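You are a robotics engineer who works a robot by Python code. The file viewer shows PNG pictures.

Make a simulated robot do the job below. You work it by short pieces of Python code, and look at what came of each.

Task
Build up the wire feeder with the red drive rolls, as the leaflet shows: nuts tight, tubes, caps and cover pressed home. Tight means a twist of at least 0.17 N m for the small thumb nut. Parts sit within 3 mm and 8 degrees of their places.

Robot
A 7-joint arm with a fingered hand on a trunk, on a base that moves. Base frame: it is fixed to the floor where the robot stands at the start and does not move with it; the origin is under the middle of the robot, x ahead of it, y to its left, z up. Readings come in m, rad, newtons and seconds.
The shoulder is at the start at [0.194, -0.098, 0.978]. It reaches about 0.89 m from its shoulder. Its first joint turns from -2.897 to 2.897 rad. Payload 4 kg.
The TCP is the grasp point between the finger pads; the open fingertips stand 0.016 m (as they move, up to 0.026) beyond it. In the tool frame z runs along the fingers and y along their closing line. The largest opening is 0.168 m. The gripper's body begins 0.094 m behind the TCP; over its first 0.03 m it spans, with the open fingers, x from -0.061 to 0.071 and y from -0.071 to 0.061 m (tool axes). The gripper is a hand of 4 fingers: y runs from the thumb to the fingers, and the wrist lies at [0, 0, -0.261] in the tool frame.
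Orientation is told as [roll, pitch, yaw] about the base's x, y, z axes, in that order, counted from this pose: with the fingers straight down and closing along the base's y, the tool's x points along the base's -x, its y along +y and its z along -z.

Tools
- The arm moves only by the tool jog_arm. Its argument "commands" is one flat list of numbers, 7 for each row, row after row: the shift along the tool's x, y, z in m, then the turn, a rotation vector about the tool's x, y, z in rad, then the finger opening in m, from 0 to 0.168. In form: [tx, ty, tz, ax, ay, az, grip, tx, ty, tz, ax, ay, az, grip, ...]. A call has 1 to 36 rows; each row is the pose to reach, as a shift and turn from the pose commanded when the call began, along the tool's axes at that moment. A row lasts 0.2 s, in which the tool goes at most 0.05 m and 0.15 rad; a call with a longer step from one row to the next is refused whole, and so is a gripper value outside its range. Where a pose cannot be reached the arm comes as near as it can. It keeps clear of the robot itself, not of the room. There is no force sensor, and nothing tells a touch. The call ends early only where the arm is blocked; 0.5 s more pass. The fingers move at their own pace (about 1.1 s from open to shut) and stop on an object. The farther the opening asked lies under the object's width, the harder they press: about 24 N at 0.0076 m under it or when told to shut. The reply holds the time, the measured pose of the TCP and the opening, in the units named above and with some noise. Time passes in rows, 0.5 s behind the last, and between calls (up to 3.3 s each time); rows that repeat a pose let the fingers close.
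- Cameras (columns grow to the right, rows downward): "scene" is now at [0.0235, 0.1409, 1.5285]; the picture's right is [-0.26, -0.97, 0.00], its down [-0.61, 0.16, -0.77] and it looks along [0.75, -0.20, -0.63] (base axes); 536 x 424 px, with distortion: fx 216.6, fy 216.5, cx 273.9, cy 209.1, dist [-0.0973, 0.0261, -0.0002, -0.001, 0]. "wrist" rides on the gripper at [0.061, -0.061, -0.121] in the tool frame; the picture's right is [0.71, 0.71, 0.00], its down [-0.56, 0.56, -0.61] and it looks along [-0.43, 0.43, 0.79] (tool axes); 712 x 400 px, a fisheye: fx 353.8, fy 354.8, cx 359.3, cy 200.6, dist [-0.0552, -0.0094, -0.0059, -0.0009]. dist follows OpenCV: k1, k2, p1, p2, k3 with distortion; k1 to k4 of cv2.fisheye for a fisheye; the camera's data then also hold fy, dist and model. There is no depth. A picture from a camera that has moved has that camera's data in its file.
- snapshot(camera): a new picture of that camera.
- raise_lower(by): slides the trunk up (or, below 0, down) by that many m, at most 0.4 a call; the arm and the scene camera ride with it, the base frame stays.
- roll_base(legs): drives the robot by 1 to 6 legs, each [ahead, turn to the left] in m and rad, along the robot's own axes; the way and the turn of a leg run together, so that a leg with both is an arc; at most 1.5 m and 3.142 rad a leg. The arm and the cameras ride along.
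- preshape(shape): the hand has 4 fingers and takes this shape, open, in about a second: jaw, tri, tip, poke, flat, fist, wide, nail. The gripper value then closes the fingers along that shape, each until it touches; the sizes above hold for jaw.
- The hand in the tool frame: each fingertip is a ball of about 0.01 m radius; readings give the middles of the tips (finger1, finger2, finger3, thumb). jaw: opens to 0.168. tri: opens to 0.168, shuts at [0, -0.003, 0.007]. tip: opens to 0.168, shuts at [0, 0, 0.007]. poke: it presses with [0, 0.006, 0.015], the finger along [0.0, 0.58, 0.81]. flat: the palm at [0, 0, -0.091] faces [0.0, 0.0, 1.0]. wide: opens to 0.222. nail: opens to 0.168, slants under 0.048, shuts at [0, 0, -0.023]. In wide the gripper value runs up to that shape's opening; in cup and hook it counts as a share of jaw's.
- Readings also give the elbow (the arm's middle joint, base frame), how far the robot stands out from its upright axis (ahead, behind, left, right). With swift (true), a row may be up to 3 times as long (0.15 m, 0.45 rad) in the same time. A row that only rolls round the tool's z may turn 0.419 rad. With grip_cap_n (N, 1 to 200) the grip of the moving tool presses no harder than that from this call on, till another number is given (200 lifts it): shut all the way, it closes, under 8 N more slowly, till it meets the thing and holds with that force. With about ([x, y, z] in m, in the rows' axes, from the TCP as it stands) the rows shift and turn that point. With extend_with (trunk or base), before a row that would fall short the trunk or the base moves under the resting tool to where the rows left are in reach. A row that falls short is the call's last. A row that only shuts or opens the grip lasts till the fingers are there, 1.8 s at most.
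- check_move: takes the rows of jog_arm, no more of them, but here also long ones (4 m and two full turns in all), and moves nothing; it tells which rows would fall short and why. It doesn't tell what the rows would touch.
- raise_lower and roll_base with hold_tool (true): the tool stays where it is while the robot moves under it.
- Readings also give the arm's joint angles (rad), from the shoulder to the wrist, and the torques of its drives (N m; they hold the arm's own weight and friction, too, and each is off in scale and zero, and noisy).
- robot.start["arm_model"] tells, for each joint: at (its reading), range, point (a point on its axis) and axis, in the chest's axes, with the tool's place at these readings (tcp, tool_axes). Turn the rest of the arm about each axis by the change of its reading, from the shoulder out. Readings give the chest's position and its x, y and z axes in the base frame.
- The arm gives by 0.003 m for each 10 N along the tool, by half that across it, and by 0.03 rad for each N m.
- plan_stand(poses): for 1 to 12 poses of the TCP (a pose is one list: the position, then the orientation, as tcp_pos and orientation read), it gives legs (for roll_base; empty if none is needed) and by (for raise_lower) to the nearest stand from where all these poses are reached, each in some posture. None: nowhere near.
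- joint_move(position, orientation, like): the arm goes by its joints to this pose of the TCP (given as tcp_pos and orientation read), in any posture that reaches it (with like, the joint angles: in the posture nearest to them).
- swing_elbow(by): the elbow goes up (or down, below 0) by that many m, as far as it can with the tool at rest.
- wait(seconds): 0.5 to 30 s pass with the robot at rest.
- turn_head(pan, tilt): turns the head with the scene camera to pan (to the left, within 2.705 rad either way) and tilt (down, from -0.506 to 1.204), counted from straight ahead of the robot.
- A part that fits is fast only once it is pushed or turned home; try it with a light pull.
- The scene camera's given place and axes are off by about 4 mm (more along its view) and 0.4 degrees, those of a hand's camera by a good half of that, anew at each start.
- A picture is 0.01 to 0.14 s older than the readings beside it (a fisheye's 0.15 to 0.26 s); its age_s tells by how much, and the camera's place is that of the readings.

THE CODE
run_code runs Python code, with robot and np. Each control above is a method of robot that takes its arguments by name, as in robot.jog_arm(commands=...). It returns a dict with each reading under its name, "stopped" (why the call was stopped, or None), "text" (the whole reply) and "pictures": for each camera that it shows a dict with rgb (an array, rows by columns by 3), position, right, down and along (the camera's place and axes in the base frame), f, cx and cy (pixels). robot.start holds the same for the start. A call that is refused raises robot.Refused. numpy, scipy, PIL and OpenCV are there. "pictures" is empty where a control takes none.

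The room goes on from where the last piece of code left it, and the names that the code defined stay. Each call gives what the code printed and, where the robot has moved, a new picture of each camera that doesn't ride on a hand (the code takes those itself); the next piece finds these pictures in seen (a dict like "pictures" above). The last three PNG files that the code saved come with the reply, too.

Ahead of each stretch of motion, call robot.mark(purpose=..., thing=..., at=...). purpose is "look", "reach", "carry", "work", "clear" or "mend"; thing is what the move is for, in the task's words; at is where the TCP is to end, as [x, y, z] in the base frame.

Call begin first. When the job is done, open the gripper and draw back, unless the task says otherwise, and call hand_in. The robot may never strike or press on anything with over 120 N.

Request:
begin()

```text
The code runs in /workdir/runs/start0.
clock: 0.0
tcp_pos: [0.373, 0.1521, 1.0967]
orientation: [-0.002, 0.002, -0.001]
width: 0.1681
shape: jaw
fingertips: [[0.0927, 0.0001, 0.0061], [0.0, 0.0933, 0.0067], [-0.0929, 0.0003, 0.007], [-0.0001, -0.0933, 0.0072]]
joint angles: [0.628, -1.456, -0.031, 1.602, -0.522, 1.571, -0.22]
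joint torques: [0.31, 0.14, -7.93, -6.14, 0.06, 0.14, 0.08]
elbow: [0.2152, -0.0755, 1.3192]
trunk travel left (down, up): [-0.541, 0.049]
robot x, y, heading: [0.0023, 0.0027, 0.002]
stands out: [0.477, 0.255, 0.267, 0.267]
chest position: [0.0005, 0.0005, 1.0573]
chest axes: [[1.0, 0.0, 0.0], [0.0, 1.0, 0.0], [0.0, 0.0, 1.0]]
head pan, tilt: [-0.26, 0.686]
at 0 s; pictures: scene
```

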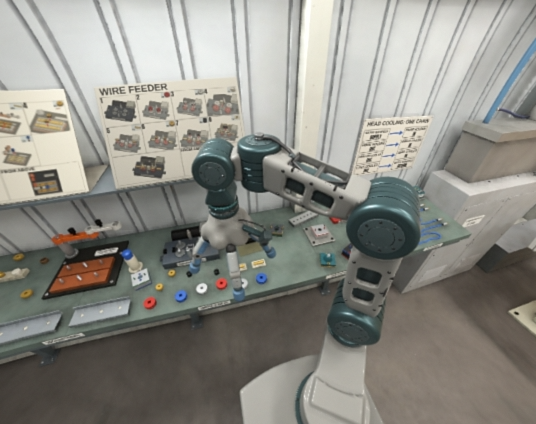

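```python
import json, cv2, os
from PIL import Image
print(os.getcwd())
st=robot.start
for k,v in st.items():
    if k not in('pictures',): print(k, v)
for k,v in st['pictures'].items():
    print(k,{a:(b if a!='rgb' else b.shape) for a,b in v.items()})
w=robot.snapshot(camera='wrist')
print(w['text'])
p=w['pictures']['wrist']
print({a:(b if a!='rgb' else b.shape) for a,b in p.items()})
Image.fromarray(p['rgb']).resize((1424,800),Image.LANCZOS).save('w0.png')
s=st['pictures']['scene']['rgb']
Image.fromarray(s).resize((1608,1272),Image.LANCZOS).save('s0.png')
```

```text
/workdir/runs/start0
stopped None
text clock: 0.0
tcp_pos: [0.373, 0.1521, 1.0967]
orientation: [-0.002, 0.002, -0.001]
width: 0.1681
shape: jaw
fingertips: [[0.0927, 0.0001, 0.0061], [0.0, 0.0933, 0.0067], [-0.0929, 0.0003, 0.007], [-0.0001, -0.0933, 0.0072]]
joint angles: [0.628, -1.456, -0.031, 1.602, -0.522, 1.571, -0.22]
joint torques: [0.31, 0.14, -7.93, -6.14, 0.06, 0.14, 0.08]
elbow: [0.2152, -0.0755, 1.3192]
trunk travel left (down, up): [-0.541, 0.049]
robot x, y, heading: [0.0023, 0.0027, 0.002]
stands out: [0.477, 0.255, 0.267, 0.267]
chest position: [0.0005, 0.0005, 1.0573]
chest axes: [[1.0, 0.0, 0.0], [0.0, 1.0, 0.0], [0.0, 0.0, 1.0]]
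head pan, tilt: [-0.26, 0.686]
clock 0.0
tcp_pos [0.373, 0.1521, 1.0967]
orientation [-0.002, 0.002, -0.001]
width 0.1681
shape jaw
fingertips [[0.0927, 0.0001, 0.0061], [0.0, 0.0933, 0.0067], [-0.0929, 0.0003, 0.007], [-0.0001, -0.0933, 0.0072]]
joint angles [0.628, -1.456, -0.031, 1.602, -0.522, 1.571, -0.22]
joint torques [0.31, 0.14, -7.93, -6.14, 0.06, 0.14, 0.08]
elbow [0.2152, -0.0755, 1.3192]
trunk travel left (down, up) [-0.541, 0.049]
robot x, y, heading [0.0023, 0.0027, 0.002]
stands out [0.477, 0.255, 0.267, 0.267]
chest position [0.0005, 0.0005, 1.0573]
chest axes [[1.0, 0.0, 0.0], [0.0, 1.0, 0.0], [0.0, 0.0, 1.0]]
head pan, tilt [-0.26, 0.686]
arm_model {'at': [0.62832, -1.4563, -0.03124, 1.60204, -0.52273, 1.57062, -0.21991], 'range': [[-2.86234, 2.86234], [-2.35619, 2.35619], [-1.46608, 2.05949], [0.03491, 2.56563], [-1.46608, 1.46608], [-2.00713, 2.00713], [-3.00197, 3.00197]], 'point': [[0.06, 0.0, -0.1597], [0.1943, -0.0976, -0.0797], [0.1943, -0.0976, 0.0001], [0.2131, -0.0772, 0.2633], [0.3561, 0.0786, 0.2993], [0.3725, 0.1517, 0.2993], [0.3725, 0.1517, 0.2293]], 'axis': [[0.0, 0.0, -1.0], [0.0, 0.0, -1.0], [-0.7366, 0.6763, 0.0], [-0.7366, 0.6763, 0.0], [-0.0001, 0.0, -1.0], [-0.9759, 0.2182, 0.0], [0.0, 0.0001, -1.0]], 'slides': [False, False, False, False, False, False, False], 'tcp': [0.3724, 0.1517, 0.0385], 'tool_axes': [[-1.0, 0.0001, 0.0], [0.0001, 1.0, 0.0001], [0.0, 0.0001, -1.0]]}
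scene {'position': array([0.0235, 0.1409, 1.5285]), 'right': array([-0.2569, -0.9664,  0.    ]), 'down': array([-0.6124,  0.1627, -0.7737]), 'along': array([ 0.7477, -0.1988, -0.6336]), 'f': 216.6, 'cx': 273.9, 'cy': 209.1, 'fy': 216.5, 'dist': array([-0.0973,  0.0261, -0.0002, -0.001 ,  0.    ]), 'model': 'radial', 'age_s': 0.023, 'rgb': (424, 536, 3)}
wrist {'position': array([0.3122, 0.0916, 1.2166]), 'right': array([-7.070e-01,  7.072e-01,  5.000e-04]), 'down': array([0.5581, 0.5576, 0.6144]), 'along': array([ 0.4344,  0.4346, -0.789 ]), 'f': 353.8, 'cx': 359.3, 'cy': 200.6, 'fy': 354.8, 'dist': array([-0.0552, -0.0094, -0.0059, -0.0009]), 'model': 'fisheye', 'age_s': 0.239, 'rgb': (400, 712, 3)}
taken
{'position': array([0.3122, 0.0916, 1.2166]), 'right': array([-7.070e-01,  7.072e-01,  5.000e-04]), 'down': array([0.5581, 0.5576, 0.6144]), 'along': array([ 0.4344,  0.4346, -0.789 ]), 'f': 353.8, 'cx': 359.3, 'cy': 200.6, 'fy': 354.8, 'dist': array([-0.0552, -0.0094, -0.0059, -0.0009]), 'model': 'fisheye', 'age_s': 0.239, 'rgb': (400, 712, 3)}
at 0 s; pictures: w0.png, s0.png
```

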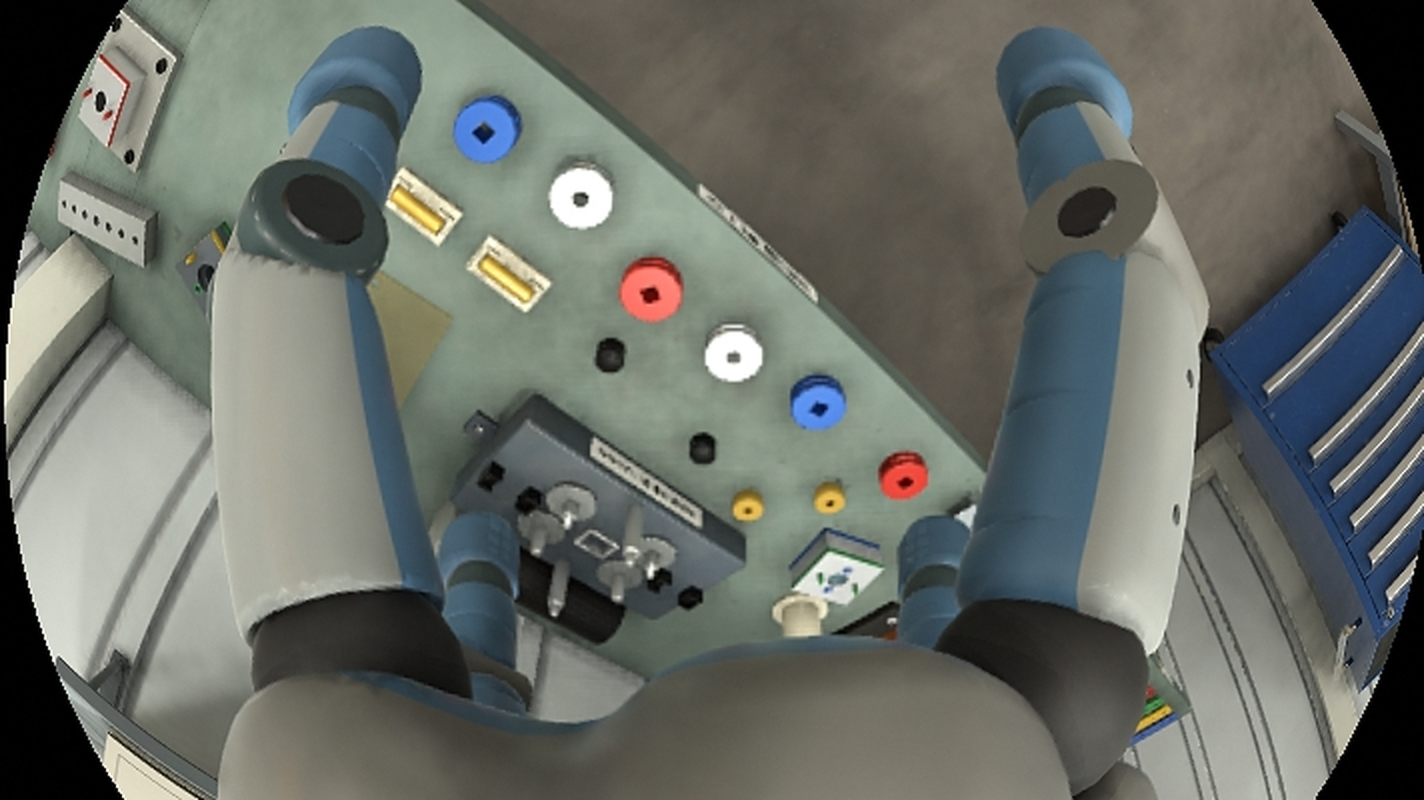

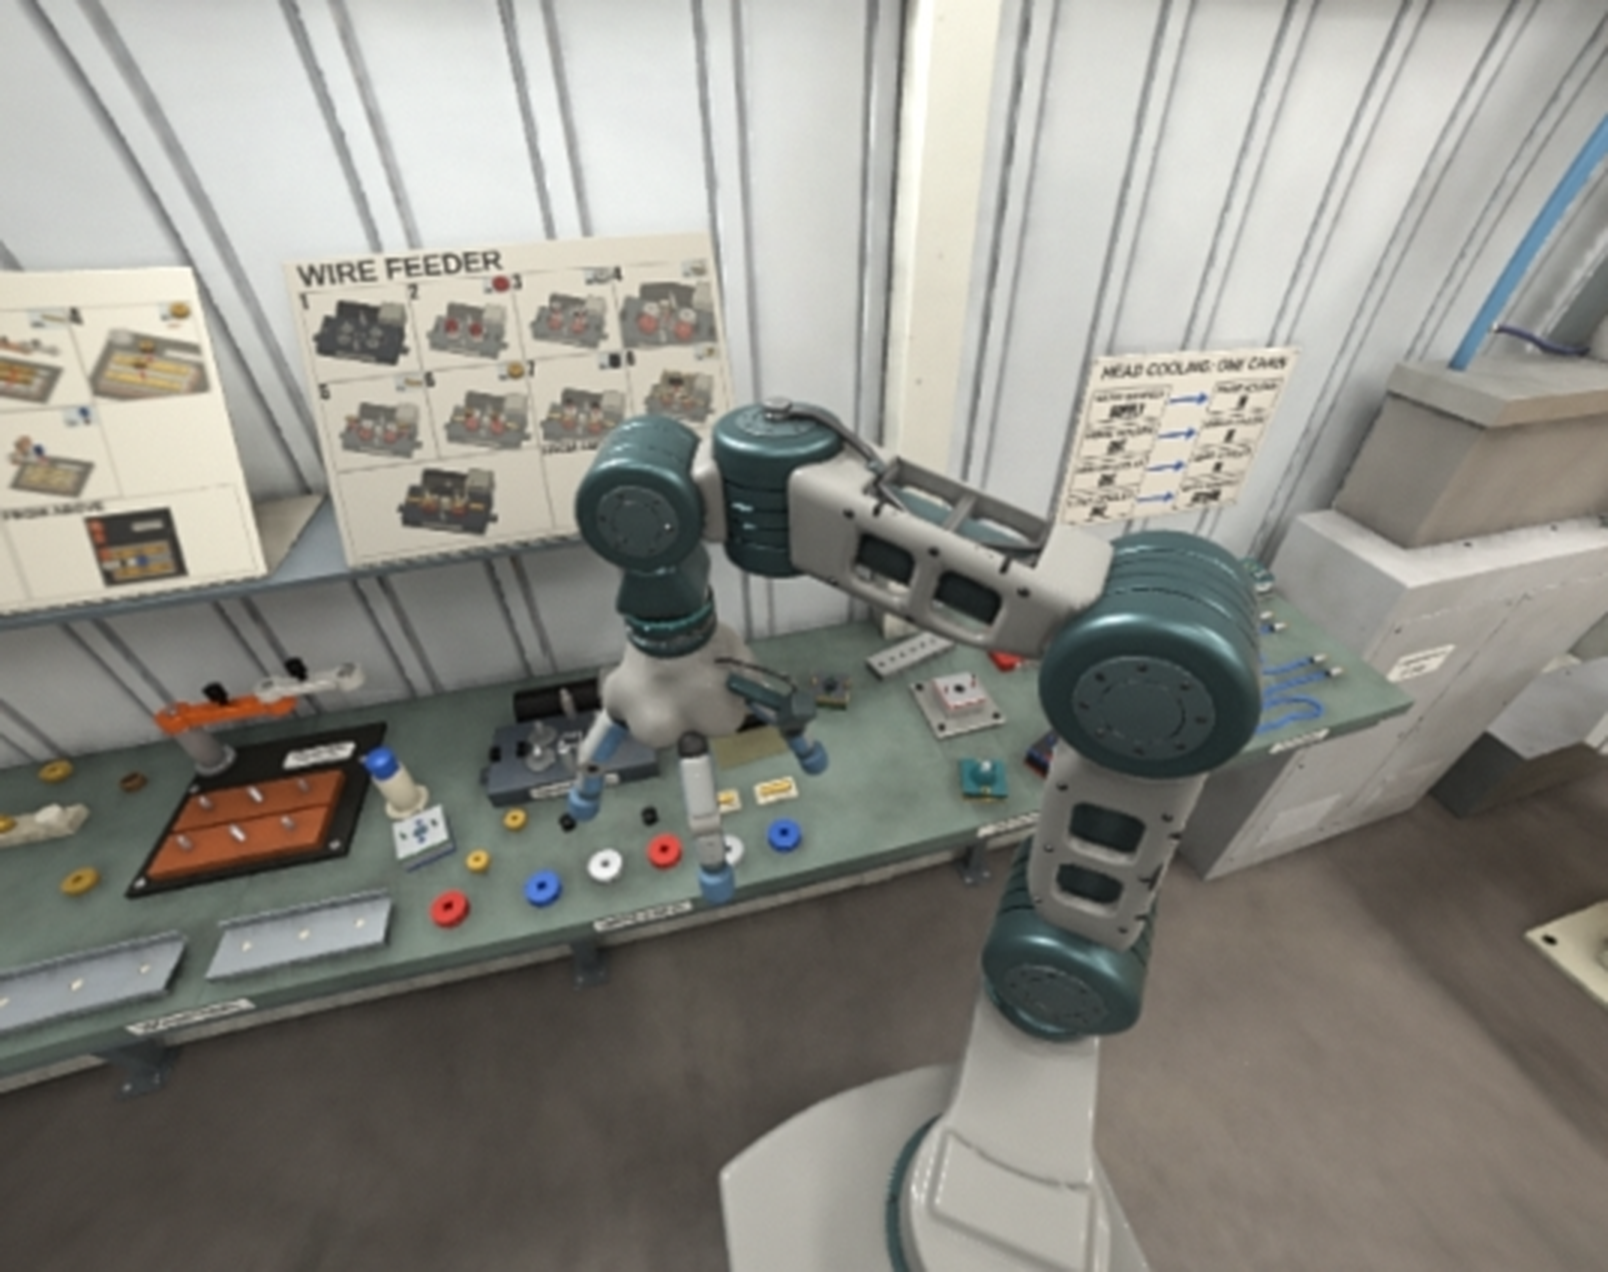

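```python
from scipy.spatial.transform import Rotation as Rot
def camR(p): return np.stack([p['right'],p['down'],p['along']],1).astype(float)
def ortho(R):
    u,s,vt=np.linalg.svd(R); return u@vt
def Kof(p): return np.array([[p['f'],0,p['cx']],[0,p['fy'],p['cy']],[0,0,1.]])
def proj(p,X):
    X=np.atleast_2d(np.array(X,float)); Xc=(X-p['position'])@ortho(camR(p))
    if p['model']=='fisheye':
        r=np.hypot(Xc[:,0],Xc[:,1]); th=np.arctan2(r,Xc[:,2]); k=p['dist']
        td=th*(1+k[0]*th**2+k[1]*th**4+k[2]*th**6+k[3]*th**8)
        s=td/np.maximum(r,1e-12)
        return np.stack([p['f']*Xc[:,0]*s+p['cx'],p['fy']*Xc[:,1]*s+p['cy']],1)
    k=p['dist']; x=Xc[:,0]/Xc[:,2]; y=Xc[:,1]/Xc[:,2]; r2=x*x+y*y
    d=1+k[0]*r2+k[1]*r2**2+k[4]*r2**3
    xd=x*d+2*k[2]*x*y+k[3]*(r2+2*x*x); yd=y*d+k[2]*(r2+2*y*y)+2*k[3]*x*y
    return np.stack([p['f']*xd+p['cx'],p['fy']*yd+p['cy']],1)
def ray(p,uv):
    uv=np.atleast_2d(np.array(uv,float))
    if p['model']=='fisheye':
        x=(uv[:,0]-p['cx'])/p['f']; y=(uv[:,1]-p['cy'])/p['fy']; td=np.hypot(x,y); th=td.copy(); k=p['dist']
        for i in range(20):
            f=th*(1+k[0]*th**2+k[1]*th**4+k[2]*th**6+k[3]*th**8)-td
            df=1+3*k[0]*th**2+5*k[1]*th**4+7*k[2]*th**6+9*k[3]*th**8
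            th=th-f/df
        s=np.sin(th)/np.maximum(td,1e-12)
        d=np.stack([x*s,y*s,np.cos(th)],1)
    else:
        n=cv2.undistortPointsIter(uv.reshape(-1,1,2),Kof(p),np.array(p['dist'],float),None,None,(3,100,1e-9)).reshape(-1,2)
        d=np.c_[n,np.ones(len(n))]; d/=np.linalg.norm(d,axis=1)[:,None]
    return d@ortho(camR(p)).T
def onz(p,uv,z):
    d=ray(p,uv); t=(z-p['position'][2])/d[:,2]; return p['position']+d*t[:,None]
def tri(obs):
    A=np.zeros((3,3)); b=np.zeros(3); L=[]
    for p,uv in obs:
        d=ray(p,uv)[0]; M=np.eye(3)-np.outer(d,d); A+=M; b+=M@p['position']; L.append((M,p['position']))
    X=np.linalg.solve(A,b); return X,[float(np.linalg.norm(M@(X-o))) for M,o in L]
def snap(cam,n=4):
    ps=[robot.snapshot(camera=cam)['pictures'][cam] for i in range(n)]
    p=dict(ps[-1]); p['rgb']=np.mean([q['rgb'].astype(float) for q in ps],0).clip(0,255).astype(np.uint8)
    for k in('position','right','down','along'): p[k]=np.mean([q[k] for q in ps],0)
    return p
def crop(p,x0,y0,x1,y1,s,name,grid=True,pts=None):
    im=p['rgb'] if isinstance(p,dict) else p
    M=np.array([[s,0,(-x0+0.5)*s-0.5],[0,s,(-y0+0.5)*s-0.5]],float)
    o=cv2.warpAffine(im,M,(int((x1-x0)*s),int((y1-y0)*s)),flags=cv2.INTER_CUBIC)
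    o=np.ascontiguousarray(o)
    if grid:
        stp=10 if s>=5 else (20 if s>=3 else 50)
        for x in range(int(np.ceil(x0/stp))*stp,int(x1),stp):
            X=int((x-x0+.5)*s); cv2.line(o,(X,0),(X,8),(255,255,0),1); cv2.putText(o,str(x),(X-10,20),0,0.38,(255,255,0),1)
        for y in range(int(np.ceil(y0/stp))*stp,int(y1),stp):
            Y=int((y-y0+.5)*s); cv2.line(o,(0,Y),(8,Y),(255,255,0),1); cv2.putText(o,str(y),(10,Y+4),0,0.38,(255,255,0),1)
    if pts is not None:
        for u,v in pts:
            cv2.circle(o,(int(round((u-x0+.5)*s-.5)),int(round((v-y0+.5)*s-.5))),1,(255,0,255),-1)
    Image.fromarray(o).save(name); return o
S0=snap('scene',8); W0=snap('wrist',8)
crop(S0,85,70,255,195,8,'a.png')
crop(S0,110,200,300,320,8,'b.png')
crop(W0,170,20,490,340,4,'c.png')
```

```text
at 0 s; pictures: a.png, b.png, c.png
```

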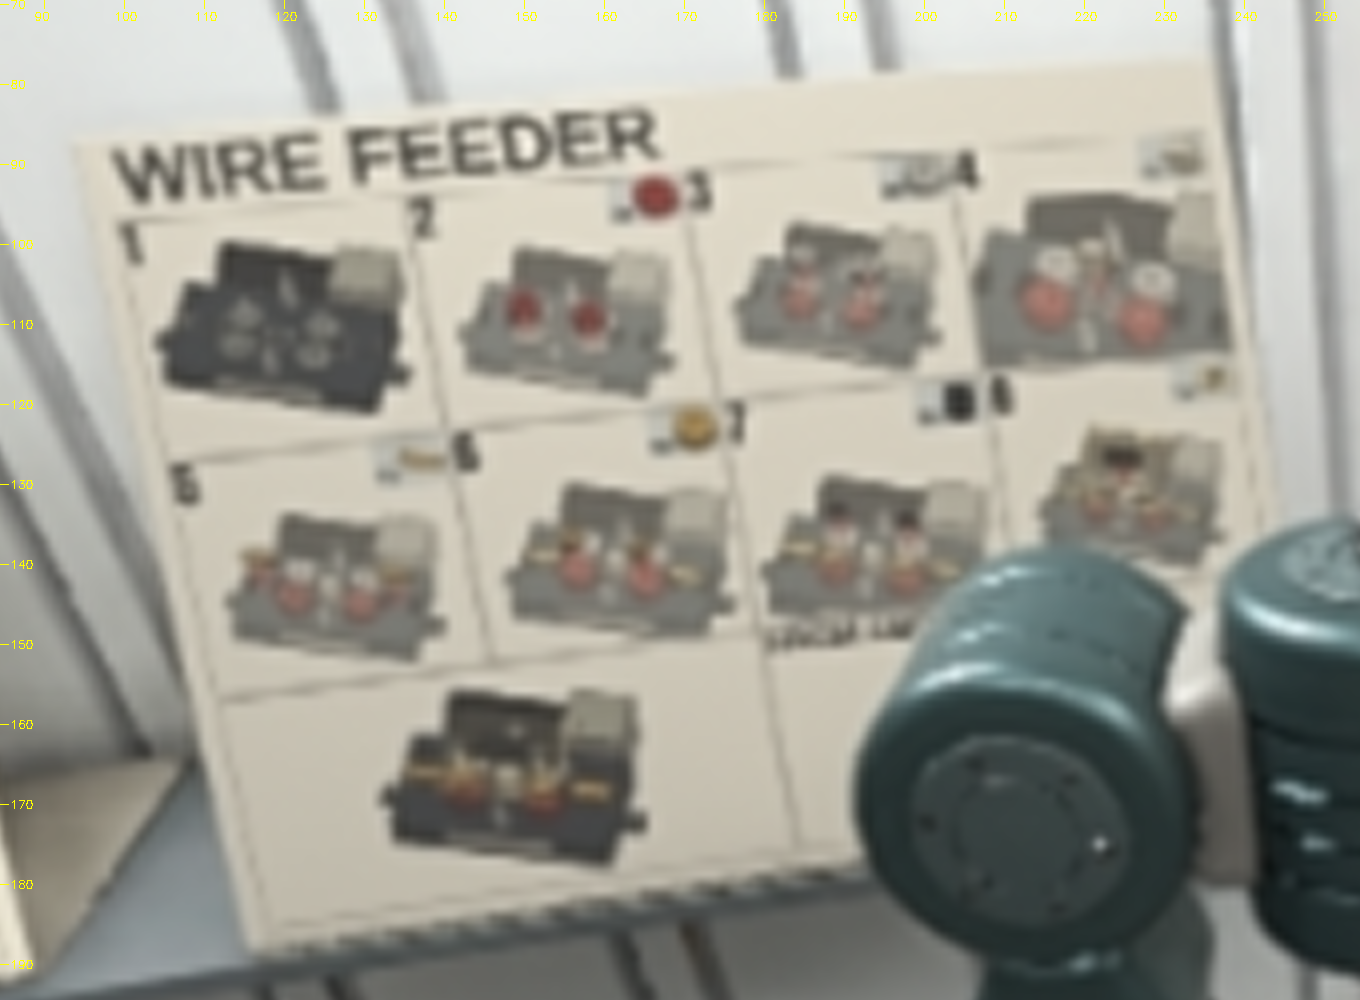

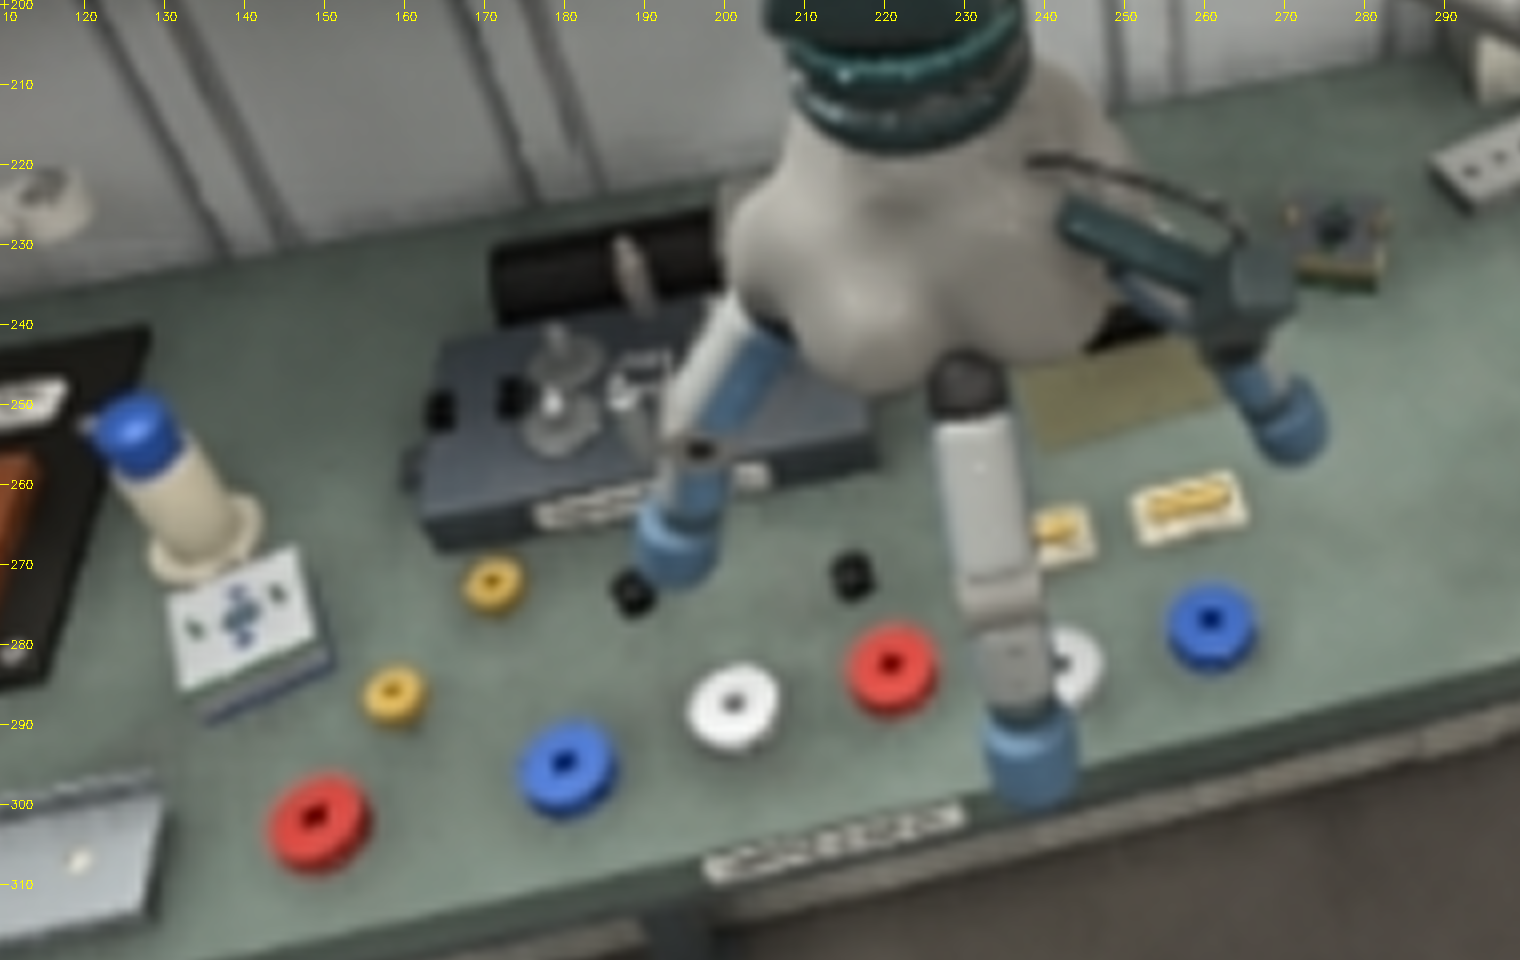

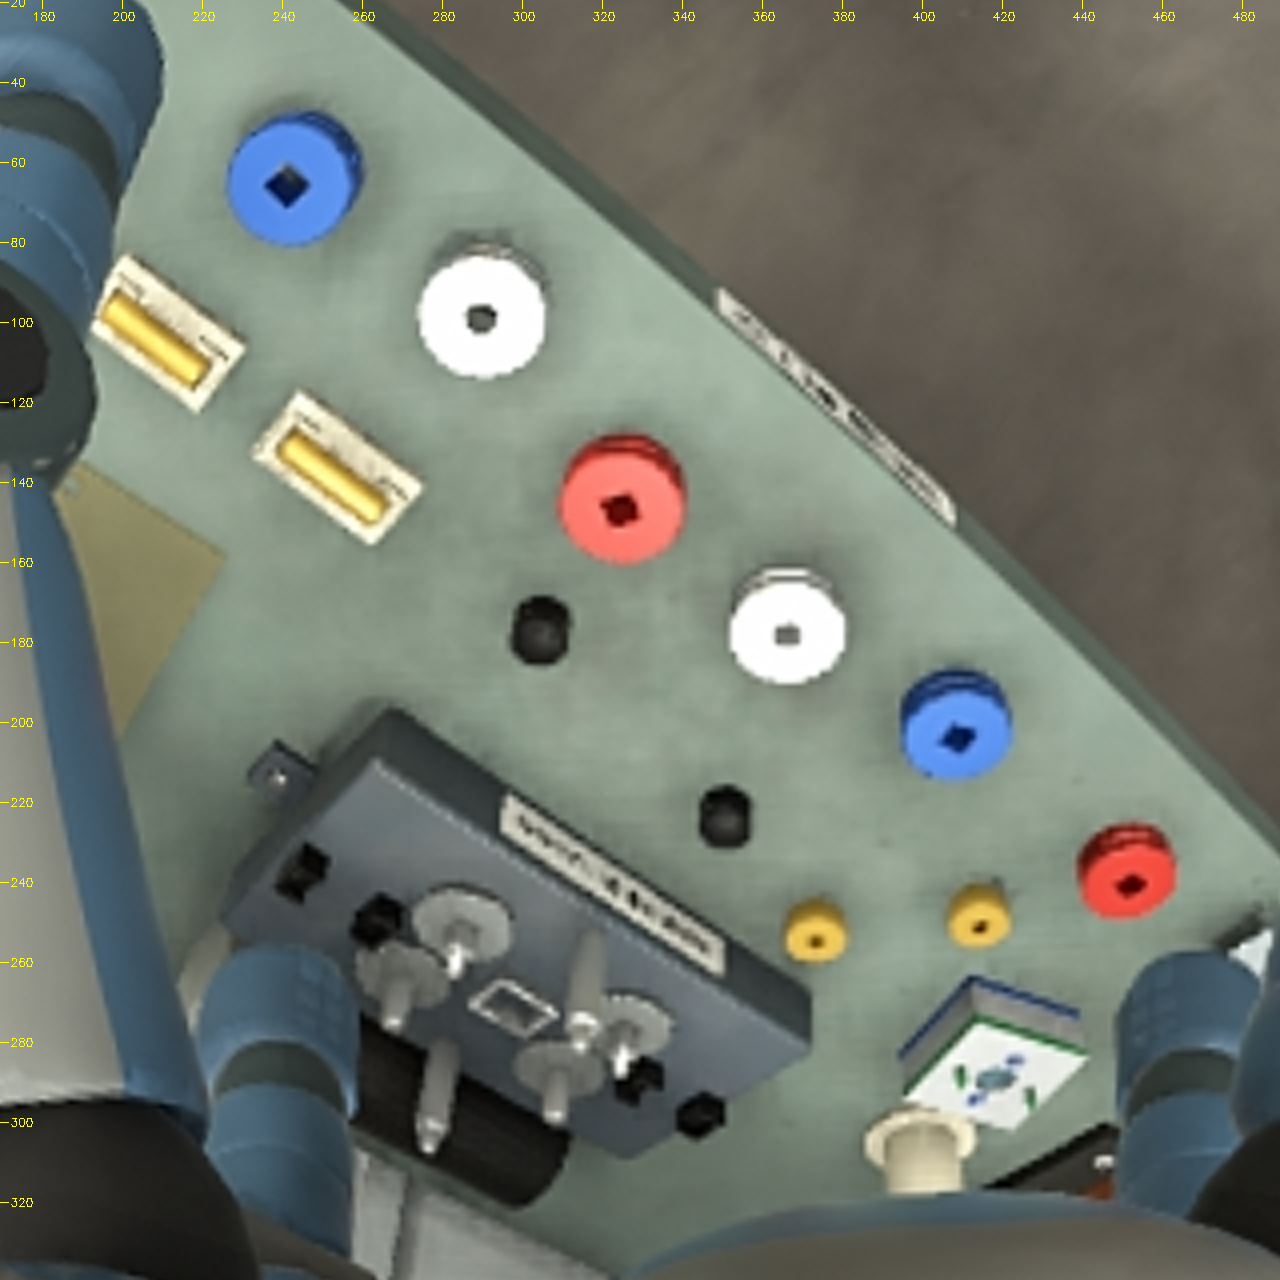

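```python
pairs={'red1':((220.7,282.6),(324.3,147)),'red2':((148.9,301.6),(452,240.5)),'blue1':((260.7,277),(241,65.8)),'blue2':((180,294.8),(409,203.8)),
'white1':((242,282.5),(289.7,99)),'white2':((201.2,287.4),(366.2,178)),'nut1':((171,272.1),(373.3,254.5)),'nut2':((158.5,285.9),(414.3,251.2)),
'cap1':((216,271.5),(304.5,177)),'cap2':((188.6,273.5),(350.5,224)),'tube1':((257.8,262.3),(208.5,104.5)),
'fl':((162.3,264),(372,281)),'fr':((218,253.5),(263,210.5)),'postB':((187.5,229.5),(276.5,305.5)),'driveL':((178.5,249.5),(324.5,286)),'pinL':((178.5,240.5),(308.5,299))}
for k,(a,b) in pairs.items():
    X,e=tri([(S0,a),(W0,b)]); print(k,X.round(4),np.round(e,4))
for uv in [(93.5,86.5),(236,77),(115.5,188.5)]:
    print(ray(S0,uv))
```

```text
red1 [0.5073 0.2208 0.8043] [0.001 0.001]
red2 [0.4816 0.4742 0.8176] [0.0018 0.0018]
blue1 [0.4959 0.0668 0.7992] [0.0012 0.0012]
blue2 [0.4846 0.3669 0.8155] [0.0014 0.0014]
white1 [0.4855 0.1421 0.807 ] [0.0003 0.0003]
white2 [0.4984 0.2917 0.8133] [0.0012 0.0012]
nut1 [0.5939 0.4069 0.8157] [0.0017 0.0017]
nut2 [0.5402 0.4481 0.8172] [0.0021 0.0021]
cap1 [0.5675 0.2356 0.7971] [0.001 0.001]
cap2 [0.5812 0.3421 0.8019] [0.0016 0.0016]
tube1 [0.5844 0.0611 0.7762] [0.0011 0.0011]
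fl [0.6257 0.437  0.8362] [0.002 0.002]
fr [0.6357 0.2181 0.8268] [0.0033 0.0033]
postB [0.7391 0.3283 0.891 ] [0.0008 0.0008]
driveL [0.6657 0.3691 0.8617] [0.0036 0.0036]
pinL [0.7083 0.3699 0.8681] [0.0021 0.0021]
[[ 0.9158653   0.38675802 -0.10774503]]
[[ 0.98712248 -0.10583142 -0.11995379]]
[[ 0.7956029   0.41625099 -0.44017172]]
at 0 s; pictures: none, as the robot has not moved
```

```python
R0=np.diag([-1.,1,-1])
def o2R(o): return Rot.from_euler('xyz',o).as_matrix()@R0
def R2o(R): return Rot.from_matrix(R@R0.T).as_euler('xyz')
def Rz(a): return Rot.from_rotvec([0,0,a]).as_matrix()
def Ry(a): return Rot.from_rotvec([0,a,0]).as_matrix()
def Rx(a): return Rot.from_rotvec([a,0,0]).as_matrix()
D=np.deg2rad
AM=robot.start['arm_model']
def fk(q,chest):
    R=np.eye(3); t=np.zeros(3); pts=[]; axs=[]
    for i in range(7):
        p=np.array(AM['point'][i]); a=np.array(AM['axis'][i]); a=a/np.linalg.norm(a)
        pts.append(R@p+t+chest); axs.append(R@a)
        Ri=Rot.from_rotvec(a*(q[i]-AM['at'][i])).as_matrix()
        t=R@(p-Ri@p)+t; R=R@Ri
    return R@np.array(AM['tcp'])+t+chest, R@np.array(AM['tool_axes']).T, np.array(pts), np.array(axs)
print(fk(robot.start['joint angles'],np.array(robot.start['chest position']))[:3])
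zb=0.79
print('bench back',onz(S0,[(110,237),(150,230),(190,224),(270,210)],zb).round(3))
print('bench front',onz(S0,[(140,318),(190,308),(250,296),(290,287)],zb).round(3))
crop(S0,0,120,260,260,6,'a.png')
```

```text
(array([0.37297022, 0.1521513 , 1.0957381 ]), array([[-9.99999722e-01,  7.19946217e-04, -2.18368297e-04],
       [ 7.20037482e-04,  9.99999663e-01, -4.18183083e-04],
       [ 2.18057152e-04, -4.18340200e-04, -9.99999894e-01]]), array([[ 6.05000000e-02,  5.00000000e-04,  8.97600000e-01],
       [ 1.94831225e-01, -9.70570190e-02,  9.77600000e-01],
       [ 1.94831225e-01, -9.70570190e-02,  1.05740000e+00],
       [ 2.13673537e-01, -7.66101123e-02,  1.32059333e+00],
       [ 3.56675287e-01,  7.91980483e-02,  1.35655104e+00],
       [ 3.73127183e-01,  1.52286385e-01,  1.35653804e+00],
       [ 3.73111893e-01,  1.52250112e-01,  1.28653805e+00]]))
bench back [[ 0.892  0.734  0.79 ]
 [ 0.894  0.543  0.79 ]
 [ 0.889  0.347  0.79 ]
 [ 0.893 -0.069  0.79 ]]
bench front [[ 0.44   0.508  0.79 ]
 [ 0.438  0.337  0.79 ]
 [ 0.433  0.122  0.79 ]
 [ 0.431 -0.03   0.79 ]]
at 0 s; pictures: a.png
```

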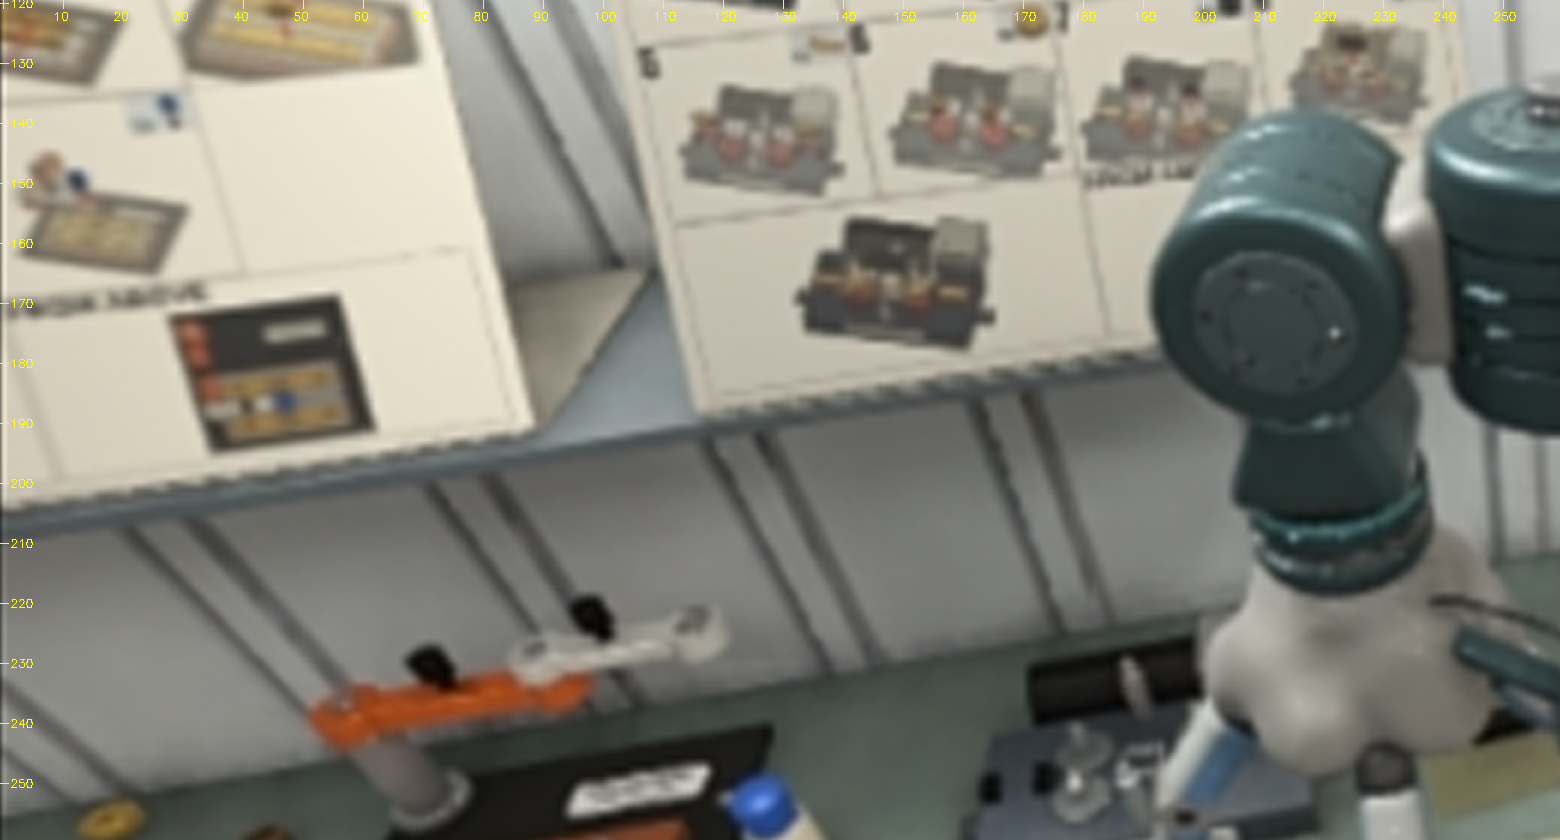

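```python
def onx(p,uv,x):
    d=ray(p,uv); t=(x-p['position'][0])/d[:,0]; return p['position']+d*t[:,None]
b=onx(S0,[(107,164),(110,163)],0.89); print(b)
zs=b[0,2]
print('shelf front',onz(S0,[(90,193),(116,190),(180,181.5)],zs))
print('leaflet top',onx(S0,[(93.5,86.5),(236,77)],0.86))
CAM_T=np.array([0.061,-0.061,-0.121])
class St: pass
C=St(); C.p=np.array([0.373,0.1521,1.0962]); C.R=o2R([0,0,0.]); C.g=0.168; C.last=robot.start
def rows_for(path,p0=None,Rr=None):
    p0=C.p if p0 is None else p0; Rr=C.R if Rr is None else Rr
    out=[]
    for p,R,g in path:
        out+=list(Rr.T@(p-p0))+list(Rot.from_matrix(Rr.T@R).as_rotvec())+[g]
    return [float(x) for x in out]
def seg(a,b,v=0.04,w=0.12,n=None,ease=True):
    (p0,Ra,g0),(p1,Rb,g1)=a,b
    rv=Rot.from_matrix(Ra.T@Rb).as_rotvec()
    if n is None: n=max(1,int(np.ceil(max(np.linalg.norm(p1-p0)/v,np.linalg.norm(rv)/w)-1e-9)))
    return [(p0+(p1-p0)*s,Ra@Rot.from_rotvec(rv*s).as_matrix(),g0+(g1-g0)*s) for s in np.arange(1,n+1)/n]
def cur(): return (C.p.copy(),C.R.copy(),C.g)
def toolR(yaw,pitch=0.,az=0.):
    # yaw about vertical, then lean the fingers by pitch toward azimuth az
    return Rz(az)@Ry(-pitch)@Rz(-az)@Rz(yaw)@R0
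Rl=toolR(D(-45),D(38))
print(Rl[:,2], Rl@np.array([-0.43,0.43,0.79]))
cam=np.array([0.46,0.28,1.37]); pl=cam-Rl@CAM_T; print(pl, pl-0.261*Rl[:,2])
path=seg(cur(),(pl,Rl,0.168))
print(len(path)); print(robot.check_move(commands=rows_for(path))['text'])
```

```text
[[0.89       0.57915043 1.16070305]
 [0.89       0.5669368  1.16307811]]
shelf front [[0.68386438 0.56544002 1.16070305]
 [0.67822022 0.4842794  1.16070305]
 [0.67236527 0.28352263 1.16070305]]
leaflet top [[0.86       0.49414309 1.43009173]
 [0.86       0.05121712 1.42684965]]
[ 0.61566148  0.         -0.78801075] [ 9.65571228e-01 -3.85884206e-17 -2.48137468e-01]
[0.60247438 0.28       1.32776198] [0.44178674 0.28       1.53343279]
9
would fall short: row 9 (row 9: joint 6 at its end (1 is at the shoulder); short by 0.036 m and 0.105 rad; no clear posture reaches the last pose from here; it does with the base 0.2 m ahead and 0.0 to the left; it does with the tool turned by [0.14, -0.192, 0.122] rad about the base axes; with extend_with the robot looks for a place from which the rows are in reach)
fingertips at the last pose, as now bent (base frame): [[0.554, 0.345, 1.281], [0.658, 0.345, 1.362], [0.658, 0.214, 1.362], [0.554, 0.214, 1.281]]
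at 0 s; pictures: scene
```

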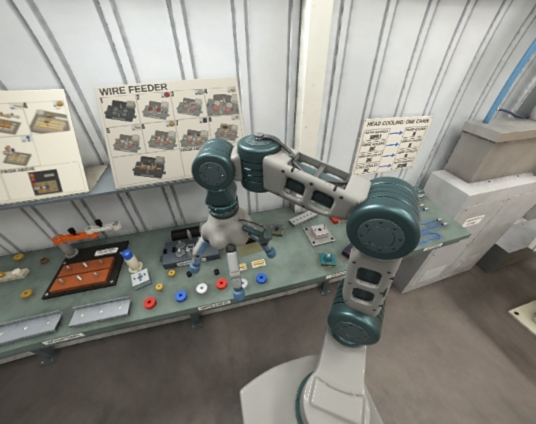

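```python
crop(W0,0,270,180,400,7,'a.png')
crop(W0,0,0,180,270,4,'b.png')
```

```text
at 0 s; pictures: a.png, b.png
```

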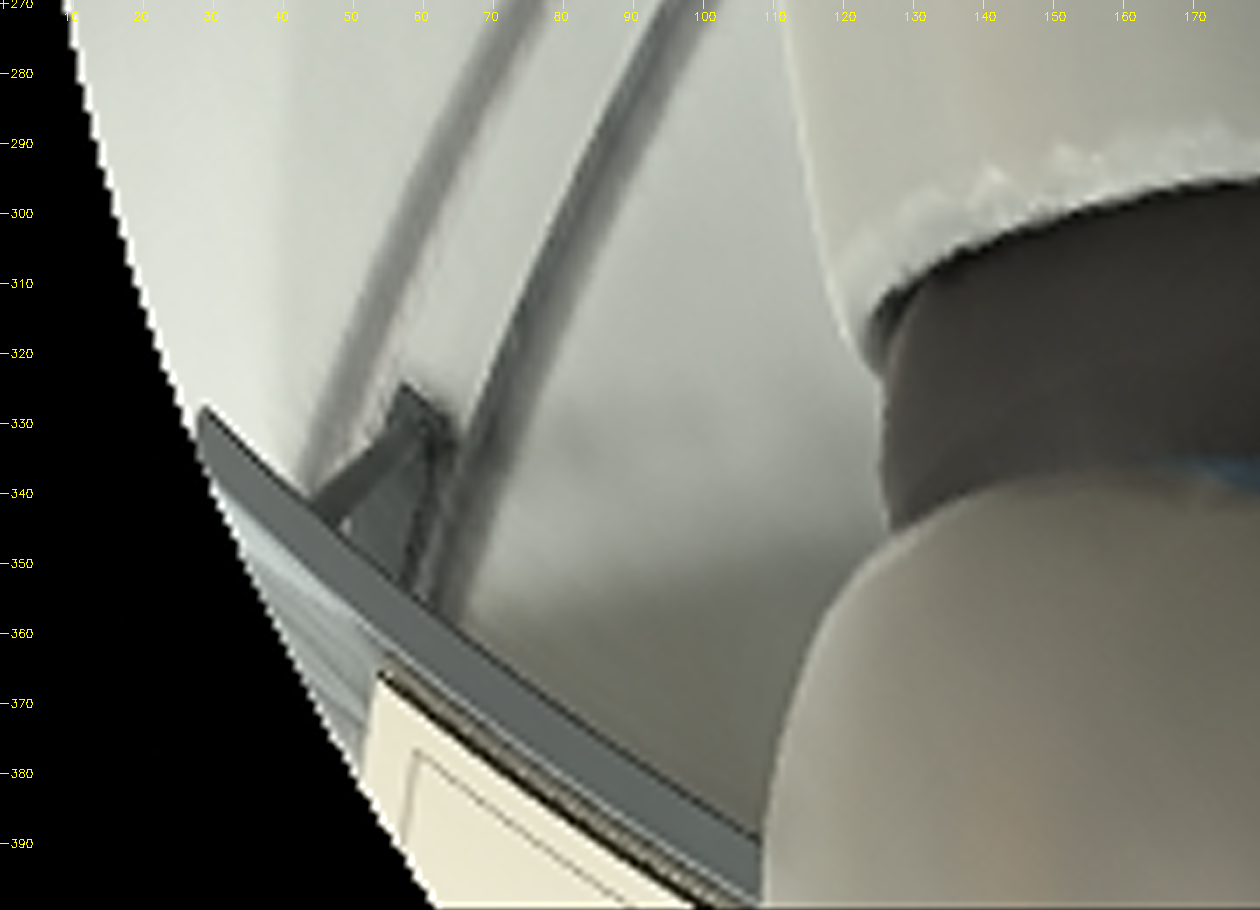

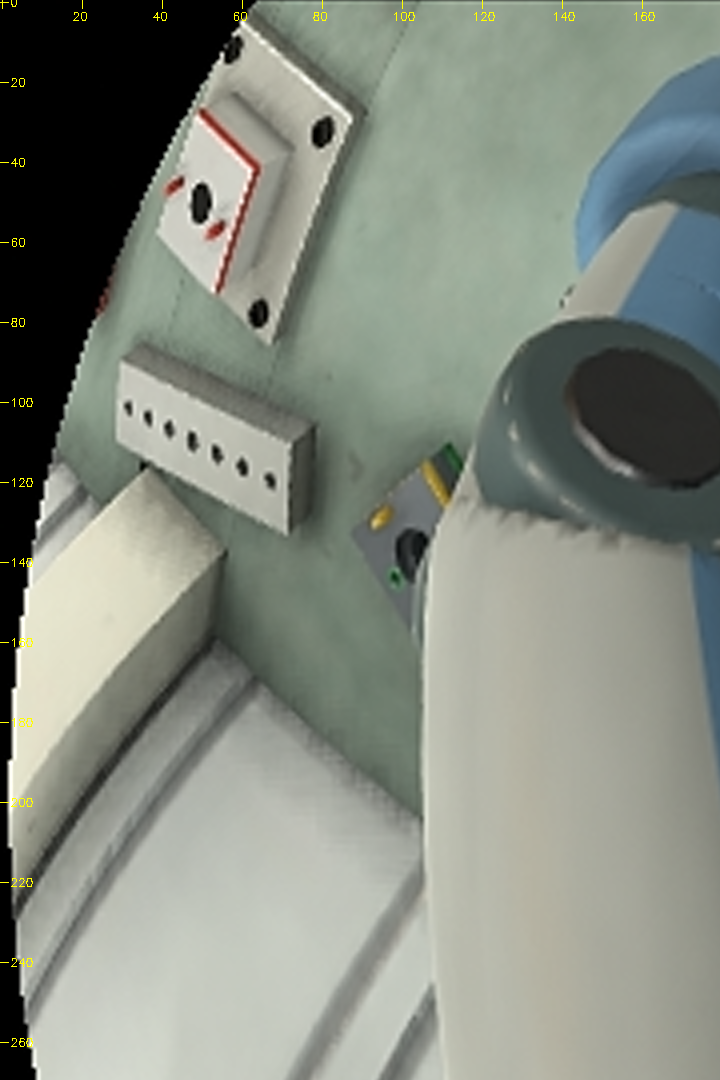

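```python
def lineY(obs):
    A=[];b=[]
    for p,uv in obs:
        d=ray(p,uv)[0]; n=np.array([d[2],-d[0]]); n/=np.linalg.norm(n); A.append(n); b.append(n@p['position'][[0,2]])
    A=np.array(A);b=np.array(b); x=np.linalg.lstsq(A,b,rcond=None)[0]; return x.round(4),(A@x-b).round(4)
print('top edge',lineY([(S0,(90,193)),(S0,(116,190)),(S0,(180,181.7)),(W0,(32,340)),(W0,(55,362)),(W0,(100,394))]))
print('low edge',lineY([(S0,(90,197)),(S0,(120,192.5)),(S0,(180,184)),(W0,(30,328)),(W0,(65,358.5)),(W0,(107,388.5))]))
print('bench back',lineY([(S0,(150,230)),(S0,(190,224)),(S0,(270,210)),(W0,(54,160)),(W0,(80,184)),(W0,(104,203))]))
print('bench front',lineY([(S0,(140,318)),(S0,(190,308)),(S0,(250,296)),(W0,(255,22)),(W0,(350,94)),(W0,(480,227))]))
print(onx(W0,[(29,328),(53.5,366)],0.69))
```

```text
top edge (array([0.6639, 1.1684]), array([ 0.003 ,  0.0003, -0.0032, -0.0006,  0.0006, -0.    ]))
low edge (array([0.6633, 1.1578]), array([ 0.0005,  0.0004, -0.0009,  0.0001, -0.0005,  0.0004]))
bench back (array([0.7911, 0.8758]), array([ 0.0014, -0.0018,  0.0006,  0.0013,  0.0003, -0.0017]))
bench front (array([0.4409, 0.7835]), array([ 0.0023,  0.0009, -0.0037,  0.0031, -0.005 ,  0.0024]))
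[[0.69       0.00729244 1.15445507]
 [0.69       0.05010015 1.17130849]]
at 0 s; pictures: none, as the robot has not moved
```

```python
robot.mark(purpose='reach',thing='wire feeder',at=[0.49,0.315,1.097])
r=robot.roll_base(legs=[[0.03,1.1],[0.15,0],[0.03,-1.1]])
print(r['text']); C.last=r
print(r.keys())
```

```text
clock: 6.8
tcp_pos: [0.4796, 0.3351, 1.0949]
orientation: [0.001, -0.001, 0.045]
width: 0.1681
shape: jaw
fingertips: [[0.0927, 0.0001, 0.0061], [0.0, 0.0933, 0.0067], [-0.0929, 0.0003, 0.007], [-0.0001, -0.0933, 0.0072]]
joint angles: [0.627, -1.454, -0.03, 1.602, -0.522, 1.569, -0.222]
joint torques: [0.09, -0.26, -7.83, -6.56, 0.15, 0.26, 0.09]
elbow: [0.33, 0.0989, 1.3215]
trunk travel left (down, up): [-0.541, 0.049]
robot x, y, heading: [0.1129, 0.1653, 0.041]
stands out: [0.478, 0.26, 0.267, 0.267]
chest position: [0.1141, 0.1666, 1.0584]
chest axes: [[0.999, 0.0448, -0.0001], [-0.0448, 0.999, -0.0001], [0.0001, 0.0001, 1.0]]
head pan, tilt: [-0.26, 0.686]
dict_keys(['stopped', 'text', 'clock', 'tcp_pos', 'orientation', 'width', 'shape', 'fingertips', 'joint angles', 'joint torques', 'elbow', 'trunk travel left (down, up)', 'robot x, y, heading', 'stands out', 'chest position', 'chest axes', 'head pan, tilt', 'pictures'])
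at 7 s; pictures: scene
```

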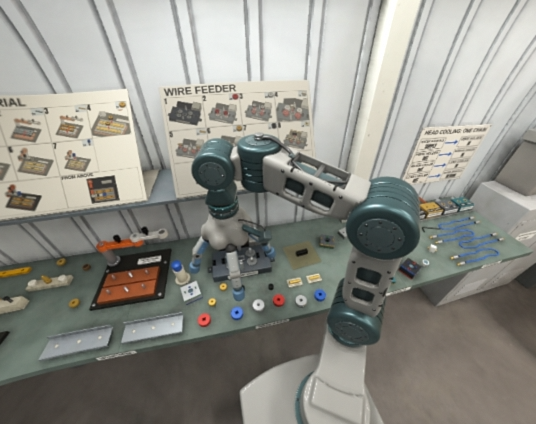

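```python
S1=snap('scene',8); W1=snap('wrist',8)
crop(S1,170,215,340,335,8,'a.png')
crop(W1,0,0,712,400,2,'b.png')
```

```text
at 7 s; pictures: a.png, b.png
```

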